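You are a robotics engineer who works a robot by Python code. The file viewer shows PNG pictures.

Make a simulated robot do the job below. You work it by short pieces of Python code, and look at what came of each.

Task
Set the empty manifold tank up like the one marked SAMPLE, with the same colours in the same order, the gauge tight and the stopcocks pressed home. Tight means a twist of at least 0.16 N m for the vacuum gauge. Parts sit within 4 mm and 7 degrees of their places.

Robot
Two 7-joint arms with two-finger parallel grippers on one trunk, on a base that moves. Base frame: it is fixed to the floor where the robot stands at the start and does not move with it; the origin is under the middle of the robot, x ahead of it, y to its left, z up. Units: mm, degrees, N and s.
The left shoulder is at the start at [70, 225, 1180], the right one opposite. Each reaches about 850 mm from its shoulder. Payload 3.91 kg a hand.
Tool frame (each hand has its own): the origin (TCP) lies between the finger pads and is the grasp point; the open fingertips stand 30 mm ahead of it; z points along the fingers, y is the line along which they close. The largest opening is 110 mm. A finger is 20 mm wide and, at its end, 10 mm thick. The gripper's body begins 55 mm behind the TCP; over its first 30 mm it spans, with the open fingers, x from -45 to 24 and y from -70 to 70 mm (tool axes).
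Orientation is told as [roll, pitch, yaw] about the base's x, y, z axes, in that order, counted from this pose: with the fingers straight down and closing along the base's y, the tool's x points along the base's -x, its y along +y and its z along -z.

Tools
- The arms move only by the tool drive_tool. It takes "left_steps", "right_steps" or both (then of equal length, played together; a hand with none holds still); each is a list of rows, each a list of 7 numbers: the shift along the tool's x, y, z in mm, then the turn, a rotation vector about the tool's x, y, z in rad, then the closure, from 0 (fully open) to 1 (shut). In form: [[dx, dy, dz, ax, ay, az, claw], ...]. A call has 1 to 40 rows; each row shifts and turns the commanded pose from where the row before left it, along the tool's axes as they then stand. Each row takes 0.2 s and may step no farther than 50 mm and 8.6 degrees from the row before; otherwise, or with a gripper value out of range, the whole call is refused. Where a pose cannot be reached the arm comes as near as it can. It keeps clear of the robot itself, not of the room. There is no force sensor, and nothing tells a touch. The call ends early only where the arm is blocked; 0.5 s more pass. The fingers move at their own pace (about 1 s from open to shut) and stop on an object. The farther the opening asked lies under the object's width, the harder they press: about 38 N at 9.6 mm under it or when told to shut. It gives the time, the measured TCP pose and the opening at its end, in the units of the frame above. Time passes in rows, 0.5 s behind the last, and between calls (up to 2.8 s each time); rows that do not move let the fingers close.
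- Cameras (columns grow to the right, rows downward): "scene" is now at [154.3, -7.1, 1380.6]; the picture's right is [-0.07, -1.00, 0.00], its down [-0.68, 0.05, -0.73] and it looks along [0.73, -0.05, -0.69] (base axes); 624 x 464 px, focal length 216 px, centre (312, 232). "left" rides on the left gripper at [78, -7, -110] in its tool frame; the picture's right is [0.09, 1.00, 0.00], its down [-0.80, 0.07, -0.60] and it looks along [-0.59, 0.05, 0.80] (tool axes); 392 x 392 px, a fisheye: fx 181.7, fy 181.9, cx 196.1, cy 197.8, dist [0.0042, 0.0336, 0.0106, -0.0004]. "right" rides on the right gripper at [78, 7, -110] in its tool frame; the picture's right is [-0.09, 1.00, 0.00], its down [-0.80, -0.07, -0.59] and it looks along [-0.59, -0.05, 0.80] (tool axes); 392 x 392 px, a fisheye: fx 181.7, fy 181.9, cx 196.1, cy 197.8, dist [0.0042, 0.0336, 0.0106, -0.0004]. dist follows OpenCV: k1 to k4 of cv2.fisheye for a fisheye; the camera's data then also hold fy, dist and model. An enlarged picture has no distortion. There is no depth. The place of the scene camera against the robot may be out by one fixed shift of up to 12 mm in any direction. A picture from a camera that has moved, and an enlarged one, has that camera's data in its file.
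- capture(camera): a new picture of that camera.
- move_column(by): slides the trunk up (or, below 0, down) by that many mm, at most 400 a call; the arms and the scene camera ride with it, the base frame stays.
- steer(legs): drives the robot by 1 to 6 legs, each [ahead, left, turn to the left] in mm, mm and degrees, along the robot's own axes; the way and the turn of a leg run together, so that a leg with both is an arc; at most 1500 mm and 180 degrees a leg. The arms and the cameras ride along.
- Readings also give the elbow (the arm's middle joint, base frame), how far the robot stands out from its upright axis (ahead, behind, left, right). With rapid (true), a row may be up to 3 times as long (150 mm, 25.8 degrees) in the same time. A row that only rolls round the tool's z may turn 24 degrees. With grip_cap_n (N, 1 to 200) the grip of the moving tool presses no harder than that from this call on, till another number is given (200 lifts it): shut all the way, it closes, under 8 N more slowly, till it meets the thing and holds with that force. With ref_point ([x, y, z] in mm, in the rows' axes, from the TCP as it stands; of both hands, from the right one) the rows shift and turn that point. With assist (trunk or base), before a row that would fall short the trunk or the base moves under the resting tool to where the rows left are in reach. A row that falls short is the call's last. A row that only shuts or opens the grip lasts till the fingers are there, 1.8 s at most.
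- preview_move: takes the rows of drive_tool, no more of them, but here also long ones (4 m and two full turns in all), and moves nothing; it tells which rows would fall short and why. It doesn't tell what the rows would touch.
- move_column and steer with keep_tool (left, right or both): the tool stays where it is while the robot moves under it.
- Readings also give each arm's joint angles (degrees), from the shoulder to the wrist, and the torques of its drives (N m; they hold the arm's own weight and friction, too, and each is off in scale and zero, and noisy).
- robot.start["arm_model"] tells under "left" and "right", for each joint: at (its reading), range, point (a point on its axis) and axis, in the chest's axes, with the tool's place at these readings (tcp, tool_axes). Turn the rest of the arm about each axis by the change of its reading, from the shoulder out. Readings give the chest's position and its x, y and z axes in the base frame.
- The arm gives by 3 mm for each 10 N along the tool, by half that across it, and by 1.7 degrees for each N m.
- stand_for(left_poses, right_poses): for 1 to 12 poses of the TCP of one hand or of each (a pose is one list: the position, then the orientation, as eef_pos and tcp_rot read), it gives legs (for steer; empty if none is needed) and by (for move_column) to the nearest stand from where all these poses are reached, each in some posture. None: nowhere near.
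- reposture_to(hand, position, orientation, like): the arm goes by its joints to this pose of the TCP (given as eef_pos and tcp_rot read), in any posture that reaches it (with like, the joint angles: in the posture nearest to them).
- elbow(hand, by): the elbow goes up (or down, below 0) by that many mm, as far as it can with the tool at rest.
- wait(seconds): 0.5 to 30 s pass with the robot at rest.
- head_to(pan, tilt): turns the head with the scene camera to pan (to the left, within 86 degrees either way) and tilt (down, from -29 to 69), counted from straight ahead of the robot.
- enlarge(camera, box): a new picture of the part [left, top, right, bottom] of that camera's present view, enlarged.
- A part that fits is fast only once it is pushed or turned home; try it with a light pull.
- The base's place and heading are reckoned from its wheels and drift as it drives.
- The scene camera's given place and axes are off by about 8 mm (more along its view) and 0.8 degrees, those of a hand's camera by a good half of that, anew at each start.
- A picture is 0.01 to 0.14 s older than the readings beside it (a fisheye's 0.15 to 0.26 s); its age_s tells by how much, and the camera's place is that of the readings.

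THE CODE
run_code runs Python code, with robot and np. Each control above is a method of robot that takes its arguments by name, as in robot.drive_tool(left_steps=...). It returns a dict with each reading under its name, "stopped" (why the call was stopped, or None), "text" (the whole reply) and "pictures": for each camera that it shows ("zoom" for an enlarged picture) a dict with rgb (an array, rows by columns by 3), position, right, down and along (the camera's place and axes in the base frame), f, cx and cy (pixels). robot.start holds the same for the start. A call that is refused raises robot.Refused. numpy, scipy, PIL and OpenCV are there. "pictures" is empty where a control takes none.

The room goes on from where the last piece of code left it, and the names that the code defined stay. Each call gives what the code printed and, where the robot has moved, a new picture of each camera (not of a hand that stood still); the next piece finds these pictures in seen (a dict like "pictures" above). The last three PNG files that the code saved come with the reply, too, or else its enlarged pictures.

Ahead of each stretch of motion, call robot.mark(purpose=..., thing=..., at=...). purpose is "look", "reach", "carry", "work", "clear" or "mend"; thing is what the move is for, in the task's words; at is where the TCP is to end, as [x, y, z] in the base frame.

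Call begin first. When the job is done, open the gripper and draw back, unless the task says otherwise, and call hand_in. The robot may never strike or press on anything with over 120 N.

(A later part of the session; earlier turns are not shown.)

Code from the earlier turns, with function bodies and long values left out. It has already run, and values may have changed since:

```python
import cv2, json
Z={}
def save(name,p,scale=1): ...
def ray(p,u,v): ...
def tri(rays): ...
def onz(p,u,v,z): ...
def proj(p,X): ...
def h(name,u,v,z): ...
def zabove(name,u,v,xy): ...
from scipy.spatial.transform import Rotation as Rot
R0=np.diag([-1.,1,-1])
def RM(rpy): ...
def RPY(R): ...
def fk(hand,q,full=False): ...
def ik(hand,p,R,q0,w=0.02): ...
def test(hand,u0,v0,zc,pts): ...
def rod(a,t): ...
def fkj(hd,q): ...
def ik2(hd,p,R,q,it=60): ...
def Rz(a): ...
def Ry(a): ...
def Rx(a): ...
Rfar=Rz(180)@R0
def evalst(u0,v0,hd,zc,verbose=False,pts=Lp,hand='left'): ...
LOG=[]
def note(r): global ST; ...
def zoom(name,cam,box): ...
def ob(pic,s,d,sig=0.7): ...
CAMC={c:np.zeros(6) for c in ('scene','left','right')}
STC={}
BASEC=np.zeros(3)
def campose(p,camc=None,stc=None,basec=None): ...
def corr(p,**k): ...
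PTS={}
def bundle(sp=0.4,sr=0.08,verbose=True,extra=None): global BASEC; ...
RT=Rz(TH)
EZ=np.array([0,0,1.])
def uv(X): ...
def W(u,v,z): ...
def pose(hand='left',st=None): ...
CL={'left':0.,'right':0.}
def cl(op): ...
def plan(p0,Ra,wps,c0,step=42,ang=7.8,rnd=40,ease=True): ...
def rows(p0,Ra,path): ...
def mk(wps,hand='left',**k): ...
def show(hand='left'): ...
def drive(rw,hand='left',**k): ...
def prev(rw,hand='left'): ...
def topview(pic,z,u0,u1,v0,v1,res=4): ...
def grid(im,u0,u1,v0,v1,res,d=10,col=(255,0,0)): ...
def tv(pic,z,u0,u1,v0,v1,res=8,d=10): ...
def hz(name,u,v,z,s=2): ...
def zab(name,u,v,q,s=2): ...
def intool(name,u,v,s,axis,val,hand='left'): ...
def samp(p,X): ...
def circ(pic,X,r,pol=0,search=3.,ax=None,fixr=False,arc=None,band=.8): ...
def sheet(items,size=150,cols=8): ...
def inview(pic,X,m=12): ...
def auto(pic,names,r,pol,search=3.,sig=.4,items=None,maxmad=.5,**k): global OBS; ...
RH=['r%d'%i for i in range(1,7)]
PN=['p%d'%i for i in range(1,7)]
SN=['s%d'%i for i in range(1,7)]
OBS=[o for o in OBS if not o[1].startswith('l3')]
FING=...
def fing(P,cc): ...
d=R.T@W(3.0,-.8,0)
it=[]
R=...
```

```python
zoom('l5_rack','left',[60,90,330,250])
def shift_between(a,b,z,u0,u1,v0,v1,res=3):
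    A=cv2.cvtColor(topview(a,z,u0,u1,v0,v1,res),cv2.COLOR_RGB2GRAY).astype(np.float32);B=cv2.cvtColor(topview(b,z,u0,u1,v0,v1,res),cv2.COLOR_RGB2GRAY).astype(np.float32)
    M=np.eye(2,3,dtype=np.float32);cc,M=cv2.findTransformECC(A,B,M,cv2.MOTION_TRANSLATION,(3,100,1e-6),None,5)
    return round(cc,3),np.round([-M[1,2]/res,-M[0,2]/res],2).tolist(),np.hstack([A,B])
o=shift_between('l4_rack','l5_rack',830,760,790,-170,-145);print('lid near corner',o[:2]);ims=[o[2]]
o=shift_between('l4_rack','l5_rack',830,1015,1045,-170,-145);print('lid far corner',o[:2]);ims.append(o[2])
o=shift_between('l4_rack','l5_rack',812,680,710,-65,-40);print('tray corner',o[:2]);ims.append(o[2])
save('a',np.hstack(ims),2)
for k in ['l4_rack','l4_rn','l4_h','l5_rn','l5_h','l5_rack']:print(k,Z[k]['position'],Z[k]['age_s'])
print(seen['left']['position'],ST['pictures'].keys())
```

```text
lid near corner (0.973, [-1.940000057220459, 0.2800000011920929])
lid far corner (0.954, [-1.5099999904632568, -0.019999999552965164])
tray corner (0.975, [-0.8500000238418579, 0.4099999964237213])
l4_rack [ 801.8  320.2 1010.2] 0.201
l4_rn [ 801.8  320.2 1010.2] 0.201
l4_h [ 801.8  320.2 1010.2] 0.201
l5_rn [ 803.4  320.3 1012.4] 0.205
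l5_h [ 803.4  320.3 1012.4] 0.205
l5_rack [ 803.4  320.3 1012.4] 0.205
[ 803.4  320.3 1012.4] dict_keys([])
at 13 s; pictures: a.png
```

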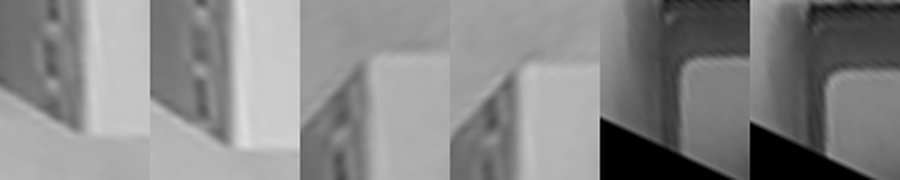

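```python
S_1={k:v for k,v in robot.start.items() if k not in('pictures','arm_model')}
def stt(i): return S_1 if i==-1 else LOG[i]
# stated mounts (mean over pictures), so the TCP reading and the stated camera place can be averaged
def mount(hand):
    L={}
    for p in Z.values():
        if p['cam']==hand:
            P,R=pose(hand,stt(p['st']));L[p['st']]=(R.T@(p['position']-P),R.T@np.array([p['right'],p['down'],p['along']]).T)
    return np.mean([a for a,b in L.values()],0),Rot.from_matrix([b for a,b in L.values()]).mean().as_matrix(),np.array([a for a,b in L.values()])
MT={hd:mount(hd)[:2] for hd in('left','right')};print(mount('left'),mount('right')[2])
MT['left']=(np.array([78.6,-7.3,-110.2]),MT['left'][1]);MT['right']=(np.array([78.,7,-110.2]),MT['right'][1])
def prior_pose(p):
    if '_pp' not in p:
        R=np.array([p['right'],p['down'],p['along']]).T;R=Rot.from_matrix(R).as_matrix();o=np.array(p['position'],float)
        if p['cam']!='scene':
            P,Rt=pose(p['cam'],stt(p['st']));o=.5*o+.5*(P+R@MT[p['cam']][1].T@MT[p['cam']][0])
        p['_pp']=(o,R)
    return p['_pp']
def campose(p,camc=None,stc=None,basec=None):
    camc=CAMC if camc is None else camc; stc=STC if stc is None else stc; basec=BASEC if basec is None else basec
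    o,R=prior_pose(p)
    s=stc.get((p['cam'],p['st']))
    c=camc[p['cam']]+(0 if s is None else s)
    o=o+R@c[:3]; R=R@cv2.Rodrigues(np.radians(c[3:]))[0]
    if p['st']==-1:
        Q=Rz(basec[2]);o=Q@o+[basec[0],basec[1],0];R=Q@R
    return o,R
def cam_in_tool(hand='left',camc=None):
    c=(CAMC if camc is None else camc)[hand];o,R=MT[hand]
    return o+R@c[:3],R@cv2.Rodrigues(np.radians(c[3:]))[0]
def toolpic(pic,camc=None):
    p=dict(Z[pic]);o,R=cam_in_tool(p['cam'],camc);p['position']=o;p['right'],p['down'],p['along']=R.T;return p
def intool(name,u,v,s,axis,val):
    o,d=ray(toolpic(name),u/s,v/s);return o+d*(val-o[axis])/d[axis]
def truetool(st,hand='left'):
    p=[q for q in Z.values() if q['cam']==hand and q['st']==st][0];o,R=campose(p);mo,mR=cam_in_tool(hand);Rt=R@mR.T;return o-Rt@mo,Rt
FING+=[('l4_h',263/3,284/3,34.1,-1,1),('l4_h',909/3,339/3,34.1,1,1),('l4_h',853/3,640/3,34.1,1,-1),('l5_h',287/2,199/2,15.5,-1,1),('l5_h',496/2,217/2,15.5,1,1)]
def fing(P,cc):
    r=[]
    for pic,u,v,op,sy,sx in FING:
        o,d=ray(toolpic(pic,cc),u,v);X=o+d*(30-o[2])/d[2]
        r+=[(X[0]-sx*9.8)/.7,(X[1]-sy*(op/2+.6))/.4]
    return np.array(r)
bundle(sp=.7,sr=.08,extra=fing);print(fing(None,CAMC))
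for n in RH+PN+SN: print(n,uv(PTS[n]))
for i in (0,2,3):
    P,R=truetool(i);print(i,uv(P),'reading-true',uv(pose('left',LOG[i])[0]-P),RPY(RT.T@R))
```

```text
(array([  79.4,   -7.3, -110.5]), array([[ 0.1, -0.8, -0.6],
       [ 1. ,  0.1,  0.1],
       [-0. , -0.6,  0.8]]), array([[  79.9,   -4.7, -109.9],
       [  79.9,   -6.9, -111.7],
       [  79. ,   -7. , -110.7],
       [  79. ,   -8.4, -109.7],
       [  78.5,   -7.4, -109.2],
       [  80.1,   -9.7, -111.9]])) [[  78.2    6.4 -110.5]
 [  77.     6.2 -111.6]]
scene [-4.55, 6.92, 9.49, -0.21, -0.35, -0.24]
left [-0.91, -2.62, 2.0, 0.24, 0.21, -0.32]
right [5.26, 0.88, -6.87, -0.16, 0.19, -0.1]
base [ 4.2 -6.7  0.2]
L1 rms 0.31 worst cO [0.2 0.8] stc [-0.15, 0.19, -0.02, 0.0, 0.04, 0.01]
L2 rms 0.51 worst tP [-1.5  0.1] stc [-0.15, 0.19, -0.02, 0.0, 0.04, 0.01]
R1 rms 0.51 worst cY [1.2 0.6] stc [0.07, 0.09, -0.1, 0.01, 0.0, 0.01]
l1_lid rms 0.29 worst pb [0.2 1.3] stc [-0.06, -0.19, -0.33, -0.03, -0.01, -0.04]
l1_tank rms 0.55 worst kBL [ 1.3 -0.7] stc [-0.06, -0.19, -0.33, -0.03, -0.01, -0.04]
l1_tray rms 0.33 worst s1 [-0.8  0.4] stc [-0.06, -0.19, -0.33, -0.03, -0.01, -0.04]
l3_h rms 0.43 worst r4 [-0.4  0.7] stc [0.07, 0.12, -0.55, 0.03, 0.05, -0.03]
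l3_rack rms 0.32 worst r3 [-0.4  0.6] stc [0.07, 0.12, -0.55, 0.03, 0.05, -0.03]
l3_rf rms 0.12 worst r6 [ 0.2 -0.1] stc [0.07, 0.12, -0.55, 0.03, 0.05, -0.03]
l3_rn rms 0.12 worst r1 [ 0.1 -0.2] stc [0.07, 0.12, -0.55, 0.03, 0.05, -0.03]
l3_tray rms 0.20 worst cO [0.4 0.2] stc [0.07, 0.12, -0.55, 0.03, 0.05, -0.03]
l4_rack rms 0.07 worst r4 [ 0.  -0.1] stc [0.15, -0.25, 1.31, 0.0, -0.05, 0.06]
l4_rf rms 0.12 worst r6 [-0.2  0. ] stc [0.15, -0.25, 1.31, 0.0, -0.05, 0.06]
l4_rn rms 0.07 worst r3 [ 0.1 -0. ] stc [0.15, -0.25, 1.31, 0.0, -0.05, 0.06]
lidrack rms 0.27 worst pb [-0.3 -0.5] stc [-0.04, 0.08, -0.15, -0.02, -0.05, 0.05]
parts rms 0.48 worst s3 [-0.5 -0.5] stc [-0.04, 0.08, -0.15, -0.02, -0.05, 0.05]
r1_tank rms 0.35 worst kFL [-0.6 -0.3] stc [0.15, -0.04, -0.14, -0.01, 0.01, -0.01]
r1_tubes rms 0.27 worst tR [ 0.2 -0.6] stc [0.15, -0.04, -0.14, -0.01, 0.01, -0.01]
s1_lid rms 0.19 worst pb [0.7 0.2] stc [0.03, 0.04, 0.04, 0.01, 0.01, -0.02]
s1_tank rms 0.30 worst kTBL [ 0.8 -0.3] stc [0.03, 0.04, 0.04, 0.01, 0.01, -0.02]
s1_tray rms 0.31 worst cO [-0.1  0.9] stc [0.03, 0.04, 0.04, 0.01, 0.01, -0.02]
s1_tubes rms 0.18 worst tY [-0.2 -0.3] stc [0.03, 0.04, 0.04, 0.01, 0.01, -0.02]
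s2_lid rms 0.07 worst r1 [0.2 0. ] stc [-0.0, -0.04, 0.01, 0.01, 0.02, -0.01]
s2_tray rms 0.13 worst s3 [-0.2  0.3] stc [-0.0, -0.04, 0.01, 0.01, 0.02, -0.01]
s3_lid rms 0.08 worst p1 [ 0.1 -0.1] stc [-0.01, -0.03, 0.13, 0.01, 0.02, -0.02]
s3_tray rms 0.10 worst s1 [-0.2  0.1] stc [-0.01, -0.03, 0.13, 0.01, 0.02, -0.02]
tank rms 0.26 worst tO [0.5 0.1] stc [-0.04, 0.08, -0.15, -0.02, -0.05, 0.05]
tray rms 0.24 worst s3 [ 0.5 -0.1] stc [-0.04, 0.08, -0.15, -0.02, -0.05, 0.05]
[-0.1  0.2  1.1  0.8 -0.1 -0.4  0.5  0.7 -0.1 -1.3 -0.   0.3 -1.   0.5 -0.1 -1.5 -0.1  0.4]
r1 [763.8 -78.7 839.4]
r2 [793.8 -78.6 839.4]
r3 [823.8 -78.5 839.4]
r4 [927.8 -78.  839.4]
r5 [957.8 -77.9 839.5]
r6 [987.9 -77.8 839.4]
p1 [ 788.9 -184.8  841.2]
p2 [ 818.9 -184.8  841.2]
p3 [ 849.1 -184.5  841.1]
p4 [ 952.3 -184.5  842. ]
p5 [ 983.  -184.   841.3]
p6 [1012.9 -184.   841.5]
s1 [635.  -77.2 838.1]
s2 [ 635.2 -115.1  838. ]
s3 [ 635.2 -153.1  838. ]
s4 [ 635.3 -191.2  838.1]
s5 [ 635.5 -229.2  837.9]
s6 [ 635.8 -267.1  837.7]
0 [ 762.4 -407.7 1065.4] reading-true [ 0.8 -0.5 -1. ] [  0.    0.2 -21.9]
2 [886.3 -73.1 966.9] reading-true [ 0.5 -0.5 -0.2] [ -0.2  -0.  -89.9]
3 [872.  -78.3 899. ] reading-true [-0.1  0.6  1.7] [  0.1   0.2 -89.4]
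at 13 s; pictures: none, as the robot has not moved
```

```python
TH=22.0;RT=Rz(TH);U=RT[:,0];V=RT[:,1];RF=RT@Rfar
for n in ['r1','r6','kFL','kFR','kBR','kTBL','kTBR','kTFR','s1','s6','p1','p6']:print(n,uv(PTS[n]))
kc=uv((PTS['kFL']+PTS['kBR']+PTS['kTBL']+PTS['kTFR'])/4);print(kc)
def yawR(a): return RT@Rz(a)@R0
p,R=pose();u_,v_,z_=uv(p)
rw=mk([(W(u_-3,v_,975),None,None),(W(735,-200,1030),yawR(-108),None),(W(675,-420,1036),yawR(-165),None),(W(kc[0],kc[1],1030),RF,None)],step=38,ang=7,rnd=70)
prev(rw);
path=plan(p,R,[(W(u_-3,v_,975),None,None),(W(735,-200,1030),yawR(-108),None),(W(675,-420,1036),yawR(-165),None),(W(kc[0],kc[1],1030),RF,None)],1,step=38,ang=7,rnd=70)
for q,Q,c in path: print(uv(q),'far end',uv(q+127*Q[:,1]+103*Q[:,2]),'near',uv(q-127*Q[:,1]+103*Q[:,2]))
```

```text
r1 [763.5 -82.1 839.4]
r6 [987.6 -82.1 839.4]
kFL [ 637.3 -414.6  814.4]
kFR [ 636.9 -680.8  814.7]
kBR [ 694.5 -680.6  814.1]
kTBL [ 694.1 -415.1  909.4]
kTBR [ 694.7 -681.1  908.6]
kTFR [ 637.  -680.9  909.2]
s1 [634.6 -79.9 838.1]
s6 [ 634.6 -269.9  837.7]
p1 [ 788.1 -188.3  841.2]
p6 [1012.1 -188.4  841.5]
[ 665.7 -547.8  861.8]
21 rows: every row is in reach
[874.4 -83.8 918.3] far end [1001.4  -82.8  815.3] near [747.4 -84.5 815.3]
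[872.1 -84.6 953.4] far end [999.1 -83.5 850.4] near [745.1 -85.3 850.4]
[859.3 -94.7 977.6] far end [986.3 -97.  874.6] near [732.4 -92.2 874.6]
[ 834.9 -115.4  989.9] far end [ 961.5 -125.4  886.9] near [ 708.3 -105.1  886.9]
[ 808.7 -137.6 1000.4] far end [ 934.4 -155.4  897.4] near [ 683.  -119.6  897.5]
[ 782.5 -159.8 1010.9] far end [ 906.9 -185.3  907.9] near [ 658.1 -134.1  907.9]
[ 759.5 -182.5 1019.8] far end [ 882.1 -215.7  916.8] near [ 636.9 -149.3  916.8]
[ 741.3 -206.1 1026.2] far end [ 861.2 -248.   923.2] near [ 621.4 -164.3  923.2]
[ 728.2 -230.6 1030.1] far end [ 842.4 -286.   927.1] near [ 613.9 -175.2  927.1]
[ 719.8 -255.9 1031.5] far end [ 826.9 -324.1  928.5] near [ 612.6 -187.7  928.5]
[ 712.8 -281.4 1032.2] far end [ 811.4 -361.5  929.2] near [ 614.2 -201.3  929.2]
[ 705.8 -306.9 1032.9] far end [ 794.5 -397.8  929.9] near [ 617.1 -216.   929.9]
[ 698.9 -332.5 1033.6] far end [ 776.5 -433.   930.6] near [ 621.2 -232.   930.6]
[ 691.9 -358.  1034.3] far end [ 757.4 -466.8  931.3] near [ 626.4 -249.2  931.3]
[ 685.  -383.6 1035. ] far end [ 737.5 -499.2  932. ] near [ 632.4 -268.   932. ]
[ 678.9 -411.3 1035.2] far end [ 717.8 -532.2  932.2] near [ 640.  -290.4  932.2]
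[ 674.2 -442.2 1034.6] far end [ 701.9 -566.1  931.6] near [ 646.5 -318.2  931.6]
[ 670.9 -476.3 1033.4] far end [ 689.5 -601.9  930.4] near [ 652.4 -350.6  930.4]
[ 668.3 -512.  1031.7] far end [ 677.6 -638.7  928.7] near [ 659.  -385.4  928.7]
[ 666.5 -537.1 1030.5] far end [ 669.3 -664.1  927.5] near [ 663.7 -410.1  927.5]
[ 665.7 -547.8 1030. ] far end [ 665.7 -674.8  927. ] near [ 665.7 -420.8  927. ]
at 13 s; pictures: scene
```

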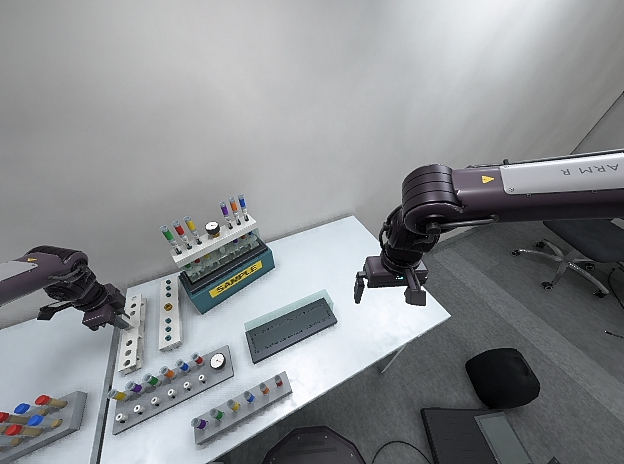

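```python
wp=[(W(u_-5,v_,1000),None,None),(W(732,-205,1035),yawR(-110),None),(W(672,-420,1036),yawR(-165),None),(W(kc[0],kc[1],1030),RF,None)]
rw=mk(wp,step=38,ang=7,rnd=70)
pr=robot.preview_move(left_steps=rw);print(pr['text'])
if 'every row' in pr['text']:
    robot.mark(purpose='carry',thing='tube rack',at=W(kc[0],kc[1],916).tolist())
    r=drive(rw)
```

```text
every row is in reach
left t 18.4 uvz [661.12, -546.77, 1031.0] rpy [-0.1, 0.0, 179.9] open 15.4 q [101.1, 17.8, -111.8, 96.9, -70.7, 8.1, 10.5] tau [15.85, 1.44, 6.23, -3.0, -0.09, 0.05, -0.15] chest z 1338.6 stopped None
at 18 s; pictures: scene, left
```

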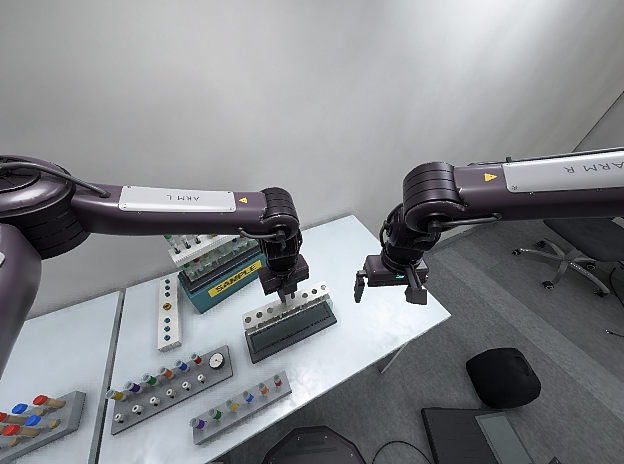

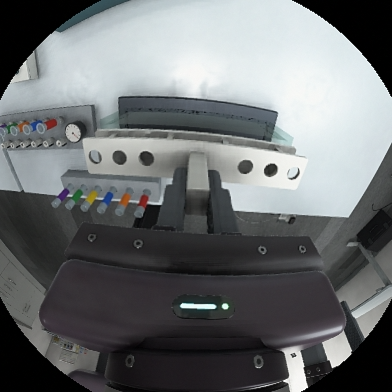

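```python
cp=robot.capture(camera='right');print({k:v for k,v in cp.items() if k!='pictures'})
print(seen['left']['position'])
save('a',zoom('l6_all','left',[80,85,312,200]),3)
zoom('l6_l','left',[85,90,170,175]);zoom('l6_r','left',[228,100,313,185]);zoom('l6_tray','left',[5,100,100,160]);zoom('l6_tubes','left',[50,170,165,225])
save('b',zoom('s6_tank','scene',[236,278,344,366]),2)
save('c',zoom('r6_tank','right',[222,85,372,190]),3)
zoom('s6_l','scene',[238,305,288,365]);zoom('s6_r','scene',[295,280,345,335]);zoom('s6_tray','scene',[100,340,240,440]);zoom('s6_lid','scene',[140,270,200,355]);zoom('s6_tubes','scene',[185,368,300,448]);zoom('r6_tubes','right',[295,50,385,125])
print(Z['l6_all']['position'])
```

```text
{'stopped': None, 'text': 'taken', 'taken': ''}
[ 887.  -223.  1140.6]
[ 887.  -223.  1140.6]
at 18 s; pictures: a.png, b.png, c.png
```

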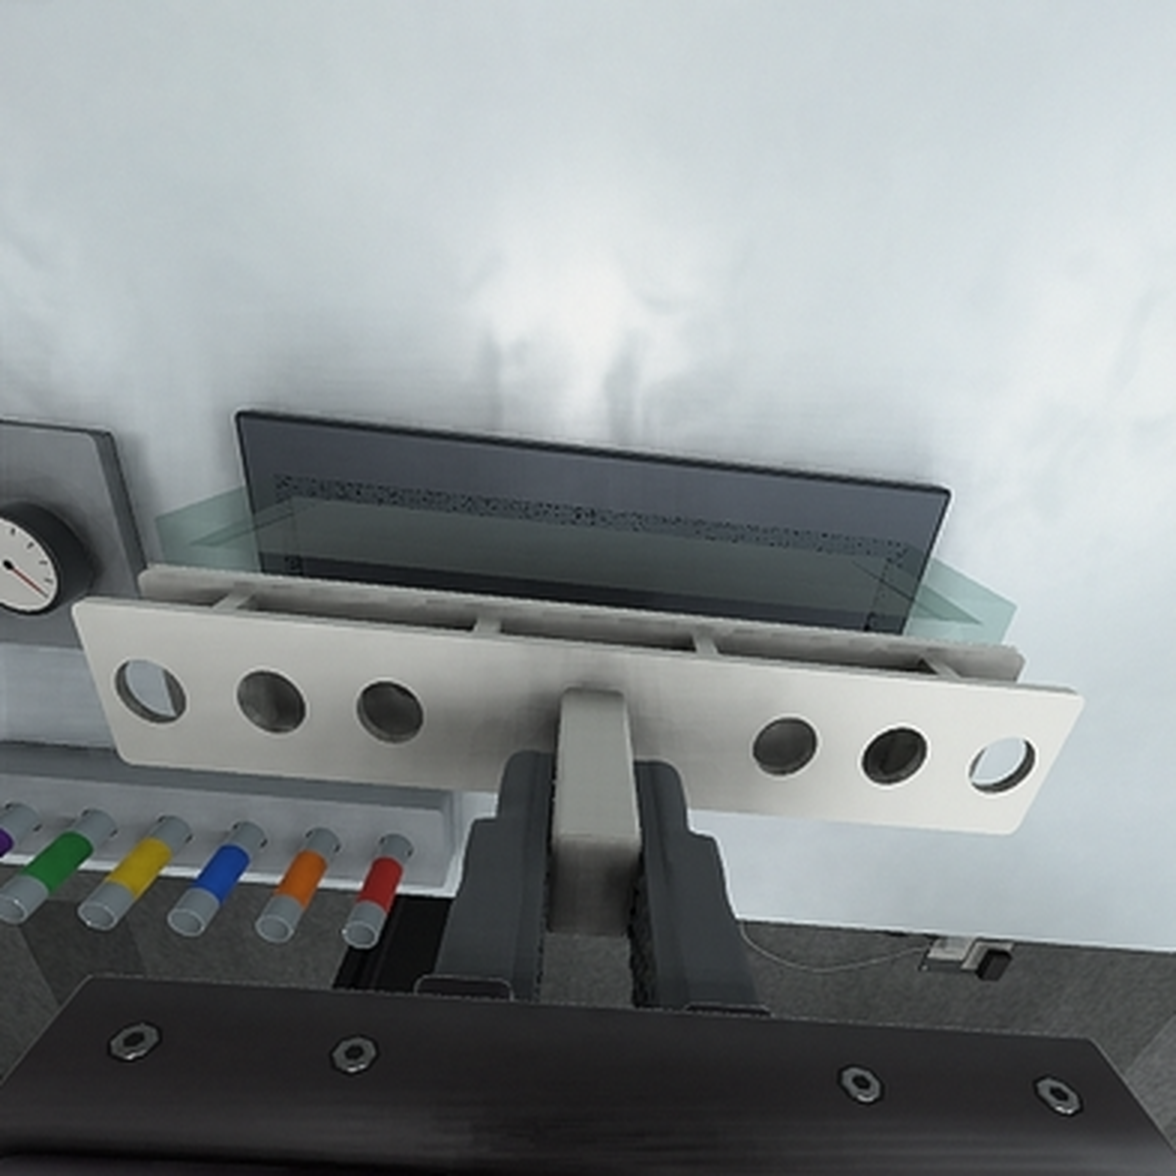

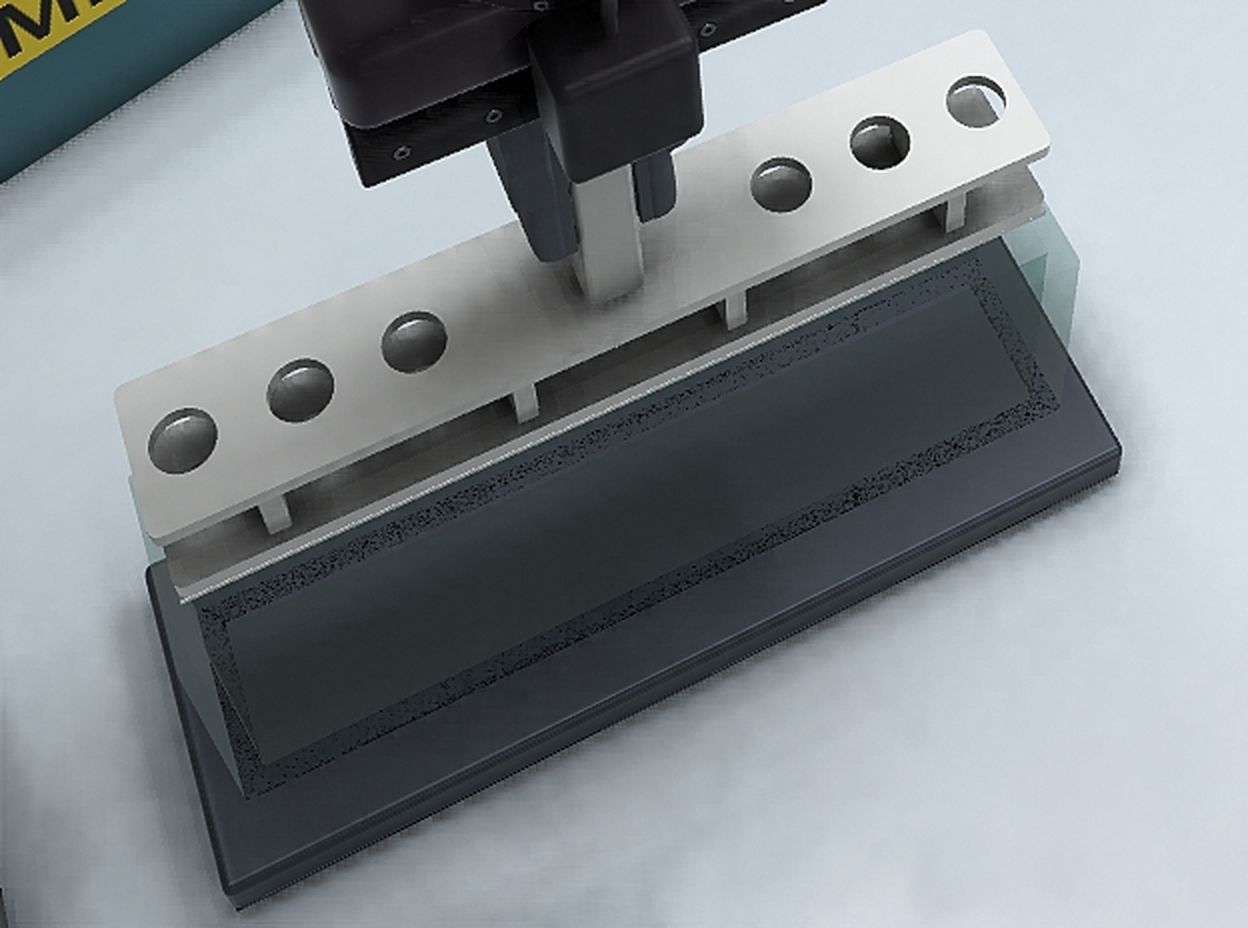

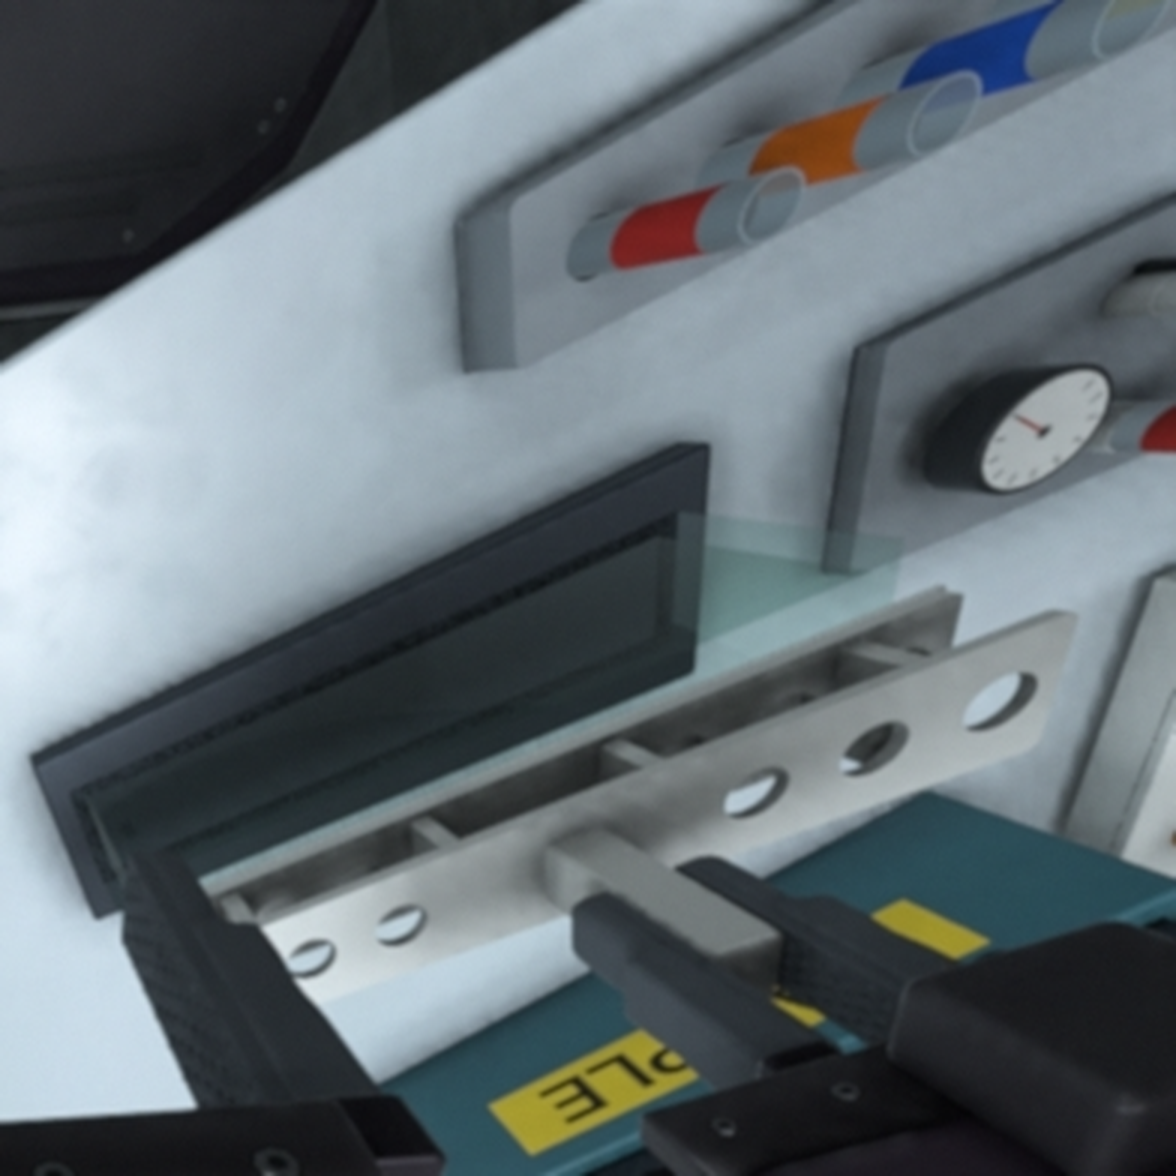

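```python
CAMS=('scene','left','right')
SIGST={'scene':(.5,.05),'left':(.7,.08),'right':(.7,.08)}
DIST=[]   # (a,b,length,sigma)
def skew(v):
    S=np.zeros(v.shape[:-1]+(3,3));S[...,0,1]=-v[...,2];S[...,0,2]=v[...,1];S[...,1,0]=v[...,2];S[...,1,2]=-v[...,0];S[...,2,0]=-v[...,1];S[...,2,1]=v[...,0];return S
def bundle(verbose=True,iters=8,only=None):
    global BASEC,COV
    cnt={}
    for o in OBS: cnt.setdefault(o[0],set()).add((Z[o[1]]['cam'],Z[o[1]]['st']))
    names=[n for n in cnt if len(cnt[n])>1];ni={n:i for i,n in enumerate(names)}
    obs=[o for o in OBS if o[0] in ni]
    sts=sorted({(Z[o[1]]['cam'],Z[o[1]]['st']) for o in obs});si={s:i for i,s in enumerate(sts)}
    byp={}
    for o in obs: byp.setdefault(o[1],[]).append(o)
    byp={k:(np.array([ni[o[0]] for o in L]),np.array([o[2:4] for o in L]),np.array([o[4] for o in L])) for k,L in byp.items()}
    for n in names:
        if n not in PTS: PTS[n]=tri([ray(corr(o[1]),o[2],o[3]) for o in obs if o[0]==n])[0]
    n0=21+6*len(sts)
    x=np.r_[np.concatenate([CAMC[c] for c in CAMS]),BASEC,np.concatenate([STC.get(s,np.zeros(6)) for s in sts]),np.concatenate([PTS[n] for n in names])]
    sig=np.r_[[8,8,10,.6,.6,.6],[3,3,3,.35,.35,.35]*2,[15,15,1.],np.concatenate([[SIGST[s[0]][0]]*3+[SIGST[s[0]][1]]*3 for s in sts])]
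    for it in range(iters):
        cc={c:x[6*i:6*i+6] for i,c in enumerate(CAMS)};sc_={s:x[21+6*i:27+6*i] for i,s in enumerate(sts)};bc=x[18:21];X=x[n0:].reshape(-1,3)
        H=np.zeros((len(x),len(x)));g=np.zeros(len(x));H[range(n0),range(n0)]+=1/sig**2;g[:n0]+=x[:n0]/sig**2;RES={}
        for k,(i,m,sg) in byp.items():
            p=Z[k];o,R=campose(p,cc,sc_,bc);Xc=(X[i]-o)@R
            r=p['f']*Xc[:,:2]/Xc[:,2:]+[p['cx'],p['cy']]-m;RES[k]=r
            w=(1+(np.linalg.norm(r,axis=1)/sg/1.5)**2)**(-.25 if it<3 else -.5)/sg
            D=np.zeros((len(i),2,3));D[:,0,0]=D[:,1,1]=1;D[:,:,2]=-Xc[:,:2]/Xc[:,2:];D*=(p['f']/Xc[:,2]*w)[:,None,None]
            Jc=np.concatenate([-D,D@skew(Xc)*np.pi/180],2);JX=D@R.T
            ci=6*CAMS.index(p['cam']);s0=21+6*si[(p['cam'],p['st'])]
            for a in range(len(i)):
                idx=list(range(ci,ci+6))+list(range(s0,s0+6))+list(range(n0+3*i[a],n0+3*i[a]+3));J=np.hstack([Jc[a],Jc[a],JX[a]])
                if p['st']==-1: idx+=[18,19,20];J=np.hstack([J,-JX[a][:,:2],-(JX[a]@np.cross(EZ,X[i[a]]-[bc[0],bc[1],0]))[:,None]*np.pi/180])
                H[np.ix_(idx,idx)]+=J.T@J;g[idx]+=J.T@(r[a]*w[a])
        f0=fing(None,cc);J=np.array([(fing(None,{**cc,'left':cc['left']+1e-3*np.eye(6)[j]})-f0)/1e-3 for j in range(6)]).T
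        H[6:12,6:12]+=J.T@J;g[6:12]+=J.T@f0
        for a,b,L,s in DIST:
            if a in ni and b in ni:
                d=X[ni[a]]-X[ni[b]];l=np.linalg.norm(d);idx=list(range(n0+3*ni[a],n0+3*ni[a]+3))+list(range(n0+3*ni[b],n0+3*ni[b]+3));J=np.r_[d,-d]/l/s
                H[np.ix_(idx,idx)]+=np.outer(J,J);g[idx]+=J*(l-L)/s
        H[range(n0,len(x)),range(n0,len(x))]+=1e-6
        x=x-np.linalg.solve(H,g)
    CAMC.update({c:x[6*i:6*i+6].copy() for i,c in enumerate(CAMS)});STC.update({s:x[21+6*i:27+6*i].copy() for i,s in enumerate(sts)});BASEC=x[18:21].copy();PTS.update(dict(zip(names,x[n0:].reshape(-1,3).copy())))
    if verbose:
        print(*[(c,np.round(CAMC[c],2).tolist()) for c in CAMS])
        last=max(Z[k]['st'] for k in RES)
        for k,r in RES.items():
            if Z[k]['st']==last or verbose>1:
                w=np.argmax(np.hypot(*r.T));print(k,len(r),'rms %.2f'%np.sqrt((r**2).mean()),'worst',names[byp[k][0][w]],r[w],'stc',np.round(STC[(Z[k]['cam'],Z[k]['st'])],2).tolist())
def drop(names=(),pics=()):
    global OBS
    OBS=[o for o in OBS if o[0] not in names and o[1] not in pics]
def f2(x): return np.round(x,2).tolist()
OBS=[o for o in OBS if not(o[0]=='pb' and not o[1].startswith('l3')) and not(o[1] in('l3_h','l3_rack') and o[0] in RH)]
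ob('l6_all',3,dict(q1=(151,690),q2=(271,701),q3=(390,712),q4=(785,746),q5=(894,755),q6=(1002,764),kTBL=(155,515),kTBR=(1018,605),g=(8,566),tR=(361,933),tO=(274,927),tB=(187,920),tY=(99,914),kBL=(276,475),kBR=(908,543)))
ob('s6_tank',2,dict(q1=(183,440),q2=(300,390),q3=(414,341),q4=(781,184),q5=(880,142),q6=(976,101),kTFR=(1081,259),kFL=(247,799),kFR=(1060,409)))
ob('r6_tank',3,dict(q1=(1000,701),q2=(873,748),q3=(756,792),q4=(400,924),q5=(309,958),kTFL=(904,538),g=(1044,431),tR=(771,206),tO=(944,112),kFL=(679,512)))
bundle()
QH=['q%d'%i for i in range(1,7)];TN=['tP','tG','tY','tB','tO','tR']
it=[]
for pic in ['l6_l','l6_r','s6_l','s6_r','r6_tank']: auto(pic,QH,8.5,1,2,items=it,sig=.25)
OBS=[o for o in OBS if not(o[1] in('l6_all','s6_tank') and o[0] in QH)]
for pic in ['l6_tray','s6_tray']: auto(pic,SN,2.5,1,3,items=it,sig=.4)
for pic in ['s6_lid']: auto(pic,PN,2.5,1,3,items=it,sig=.4)
save('a',sheet(it,120,10))
DIST+=[('r1','r6',224,.1),('q1','q6',224,.1),('p1','p6',224,.15),('s1','s6',190,.15)]
bundle()
for n in QH+['kFL','kFR','kBL','kBR','kTFL','kTFR','kTBL','kTBR']:print(n,f2(uv(PTS[n])))
P,R=truetool(5);print(f2(uv(P)),f2(RPY(RT.T@R)))
save('b',Z['l6_l'],3);save('c',Z['s6_r'],2)
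```

```text
('scene', [-5.65, 7.3, 7.44, -0.28, -0.18, -0.12]) ('left', [-0.5, -2.47, 1.48, 0.33, 0.06, -0.2]) ('right', [6.34, -0.19, -8.09, -0.12, 0.04, 0.0])
l6_all 15 rms 0.25 worst kBL [-0.7 -0.4] stc [0.44, -1.0, -0.44, 0.06, 0.03, -0.02]
s6_tank 9 rms 0.22 worst kFR [-0.1 -0.7] stc [0.2, 0.1, -0.01, 0.0, 0.01, -0.01]
r6_tank 10 rms 0.31 worst kFL [-0.7 -0.4] stc [0.19, 0.13, 0.17, -0.05, -0.03, 0.02]
skip r6_tank q6 None
('scene', [-5.97, 7.32, 7.35, -0.26, -0.17, -0.13]) ('left', [-0.43, -2.59, 1.42, 0.29, 0.03, -0.19]) ('right', [6.51, -1.07, -8.19, -0.16, 0.04, 0.1])
l6_all 9 rms 0.32 worst kBL [-0.7 -0.4] stc [0.4, -1.22, -0.55, 0.05, 0.0, -0.02]
s6_tank 3 rms 0.24 worst kFR [-0.1 -0.5] stc [0.21, -0.01, -0.1, 0.01, 0.01, -0.0]
r6_tank 10 rms 0.26 worst kFL [-0.8 -0.4] stc [0.24, 0.06, 0.12, -0.05, -0.03, 0.04]
l6_l 3 rms 0.07 worst q3 [ 0.1 -0. ] stc [0.4, -1.22, -0.55, 0.05, 0.0, -0.02]
l6_r 3 rms 0.03 worst q4 [ 0. -0.] stc [0.4, -1.22, -0.55, 0.05, 0.0, -0.02]
s6_l 3 rms 0.10 worst q1 [0.2 0.2] stc [0.21, -0.01, -0.1, 0.01, 0.01, -0.0]
s6_r 3 rms 0.04 worst q6 [ 0.1 -0. ] stc [0.21, -0.01, -0.1, 0.01, 0.01, -0.0]
l6_tray 6 rms 0.05 worst s4 [-0.1  0.1] stc [0.4, -1.22, -0.55, 0.05, 0.0, -0.02]
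s6_tray 6 rms 0.14 worst s2 [ 0.1 -0.3] stc [0.21, -0.01, -0.1, 0.01, 0.01, -0.0]
s6_lid 6 rms 0.05 worst p2 [ 0.1 -0. ] stc [0.21, -0.01, -0.1, 0.01, 0.01, -0.0]
q1 [664.04, -434.16, 969.75]
q2 [663.98, -464.17, 969.72]
q3 [663.89, -494.15, 969.51]
q4 [663.53, -598.12, 969.1]
q5 [663.44, -628.11, 968.99]
q6 [663.35, -658.14, 968.8]
kFL [635.41, -413.71, 816.49]
kFR [633.8, -679.07, 816.17]
kBL [692.74, -413.96, 815.65]
kBR [691.3, -679.09, 816.14]
kTFL [495.62, -628.11, 1146.0]
kTFR [634.65, -679.95, 910.09]
kTBL [692.84, -413.92, 910.13]
kTBR [691.73, -679.57, 910.01]
[662.03, -546.51, 1030.39] [-0.23, -0.04, 179.85]
at 18 s; pictures: a.png, b.png, c.png
```

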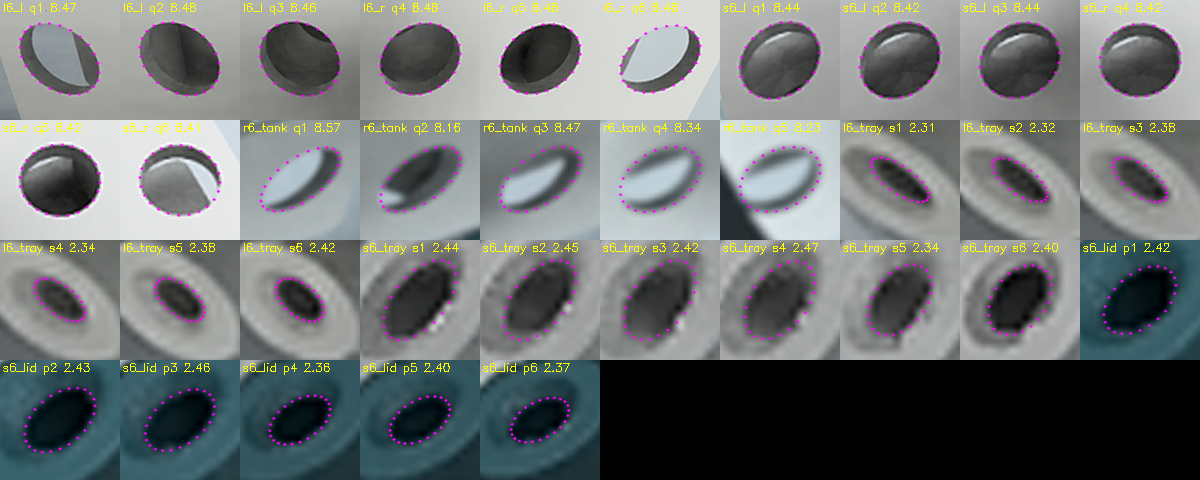

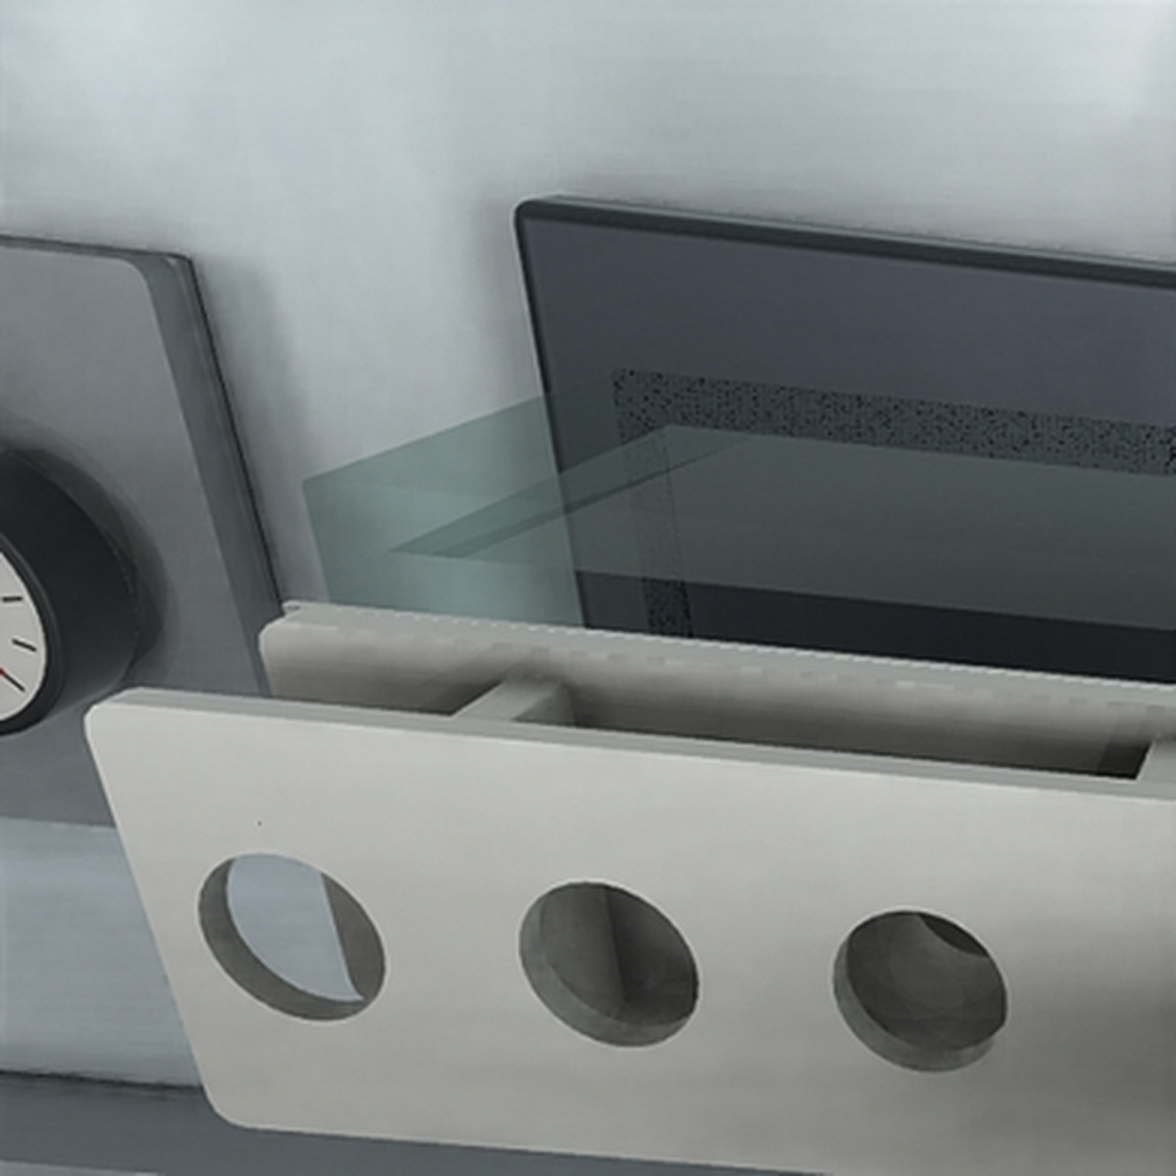

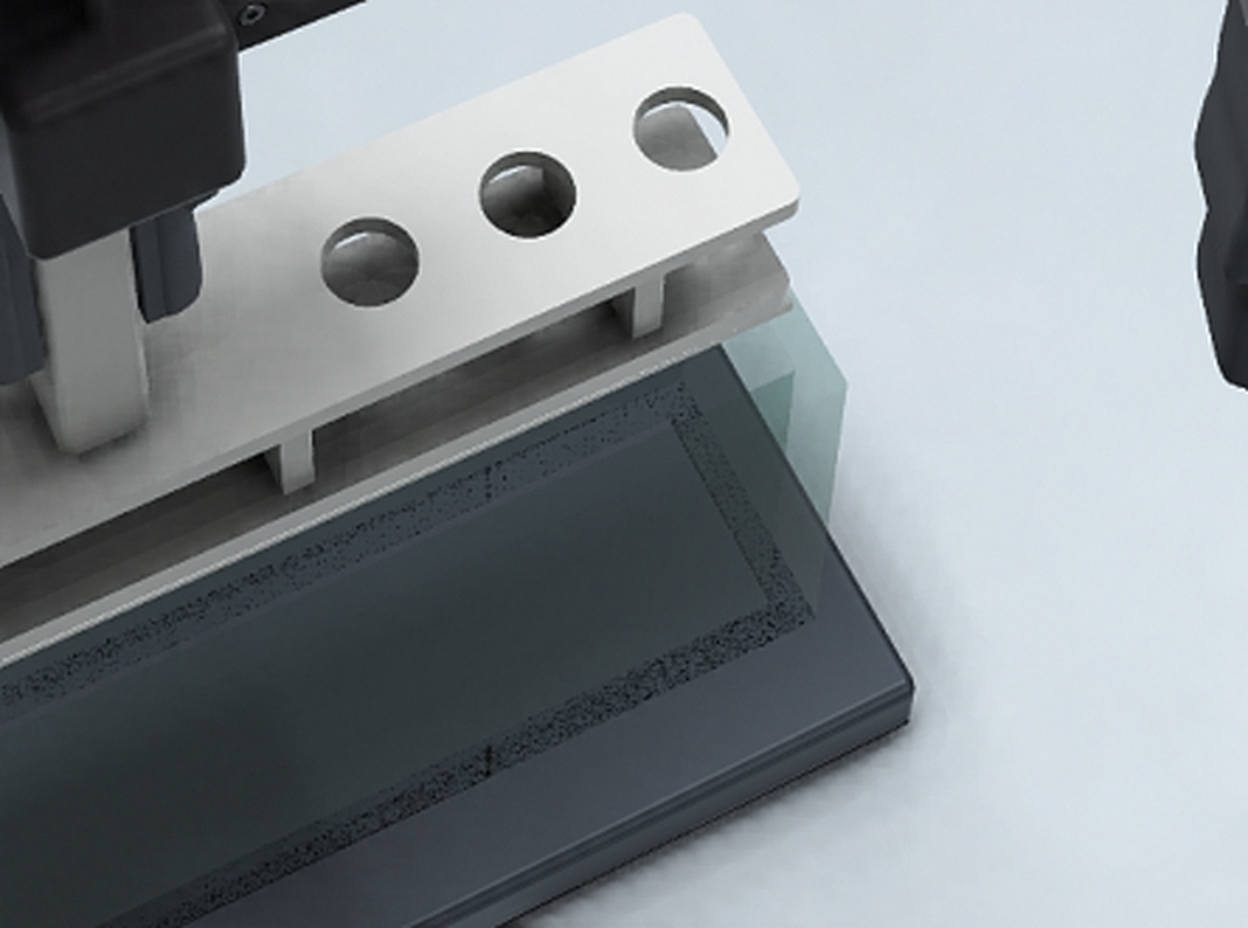

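```python
drop(names=['kTFL']);PTS.pop('kTFL',None)
def H4(p,R):
    T=np.eye(4);T[:3,:3]=R;T[:3,3]=p;return T
R21=Rz(21.75)
C=H4(*pose('left',LOG[1]));CM={1:C}
tg={2:H4(R21@[885.2,-73.6,965],R21@Rz(-90)@R0),3:H4(R21@[875.05,-78.71,900],R21@Rz(-89.67)@R0),4:H4(pose('left',LOG[3])[0]+R21@[3,-.8,0],pose('left',LOG[3])[1]),5:H4(W(kc[0],kc[1],1030),RF)}
for i in (2,3,4,5):
    C=C@np.linalg.inv(H4(*pose('left',LOG[i-1])))@tg[i];CM[i]=C
    P,R=truetool(i) if i!=4 else pose('left',LOG[4])
    print(i,'cmd',f2(uv(C[:3,3])),f2(RPY(RT.T@C[:3,:3])),'true-cmd',f2(uv(P-C[:3,3])),f2(np.degrees(RT.T@Rot.from_matrix(R@C[:3,:3].T).as_rotvec())),'read-true',f2(uv(pose('left',LOG[i])[0]-P)))
```

```text
2 cmd [884.87, -77.46, 965.0] [0.0, 0.0, -90.25] true-cmd [0.94, 0.3, 1.99] [-0.08, 0.2, 0.1] read-true [0.6, -0.34, -0.29]
3 cmd [873.27, -82.36, 898.27] [0.1, 0.1, -89.97] true-cmd [-1.89, 0.1, 0.84] [0.12, -0.05, 0.31] read-true [0.15, 0.75, 1.59]
4 cmd [876.26, -83.2, 898.27] [0.1, 0.1, -89.97] true-cmd [-1.14, -0.63, 2.13] [0.0, 0.1, 0.37] read-true [0.0, 0.0, 0.0]
5 cmd [663.65, -545.82, 1027.5] [-0.0, 0.1, 179.63] true-cmd [-1.62, -0.69, 2.89] [0.23, 0.14, 0.22] read-true [-0.91, -0.26, 0.61]
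at 18 s; pictures: none, as the robot has not moved
```

```python
CMD={'left':C.copy(),'right':H4(*pose('right',LOG[1]))}
def drive(rw,hand='left',quiet=False,**k):
    r=note(robot.drive_tool(**{hand+'_steps':rw},**k));CL[hand]=rw[-1][6]
    T=CMD[hand]
    for q in rw: T=T@H4(q[:3],Rot.from_rotvec(q[3:6]).as_matrix())
    CMD[hand]=T;LOG[-1]['cmd_'+hand]=T.copy();LOG[-1]['rows']=rw
    if not quiet:
        show(hand);P,R=pose(hand);print('   read-cmd',f2(uv(P-T[:3,3])),f2(np.degrees(RT.T@Rot.from_matrix(R@T[:3,:3].T).as_rotvec())))
    return r
def cmd(hand='left'): return CMD[hand][:3,3].copy(),CMD[hand][:3,:3].copy()
def mk(wps,hand='left',**k):
    p,R=cmd(hand);return rows(p,R,plan(p,R,wps,CL[hand],**k))
def rel(d,rot=(0,0,0),c=None,hand='left',**k):
    p,R=cmd(hand);return mk([(p+W(*d),Rot.from_rotvec(RT@np.radians(rot)).as_matrix()@R,c)],hand,**k)
r=drive(rel((0,-.5,-14.5),(-.15,0,-.08),step=8))
def rackpics(t):
    zoom('l%s_l'%t,'left',[85,90,170,175]);zoom('l%s_r'%t,'left',[228,100,313,185]);zoom('l%s_tray'%t,'left',[5,100,100,160])
    zoom('s%s_l'%t,'scene',[238,305,288,365]);zoom('s%s_r'%t,'scene',[295,280,345,335]);zoom('s%s_tray'%t,'scene',[100,340,240,440]);zoom('s%s_lid'%t,'scene',[140,270,200,355]);zoom('r%s_tank'%t,'right',[222,85,372,190])
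rackpics(7)
save('a',Z['l7_l'],3);save('b',Z['l7_r'],3);save('c',Z['s7_r'],2)
```

```text
left t 19.1 uvz [663.7, -547.06, 1015.4] rpy [-0.1, 0.0, -180.0] open 15.4 q [99.4, 17.3, -112.7, 95.7, -69.5, 6.8, 9.9] tau [15.8, 1.41, 6.5, -2.33, -0.16, -0.09, -0.06] chest z 1338.6 stopped None
   read-cmd [0.05, -0.74, 2.4] [0.25, 0.1, 0.45]
at 19 s; pictures: scene, left, a.png, b.png, c.png
```

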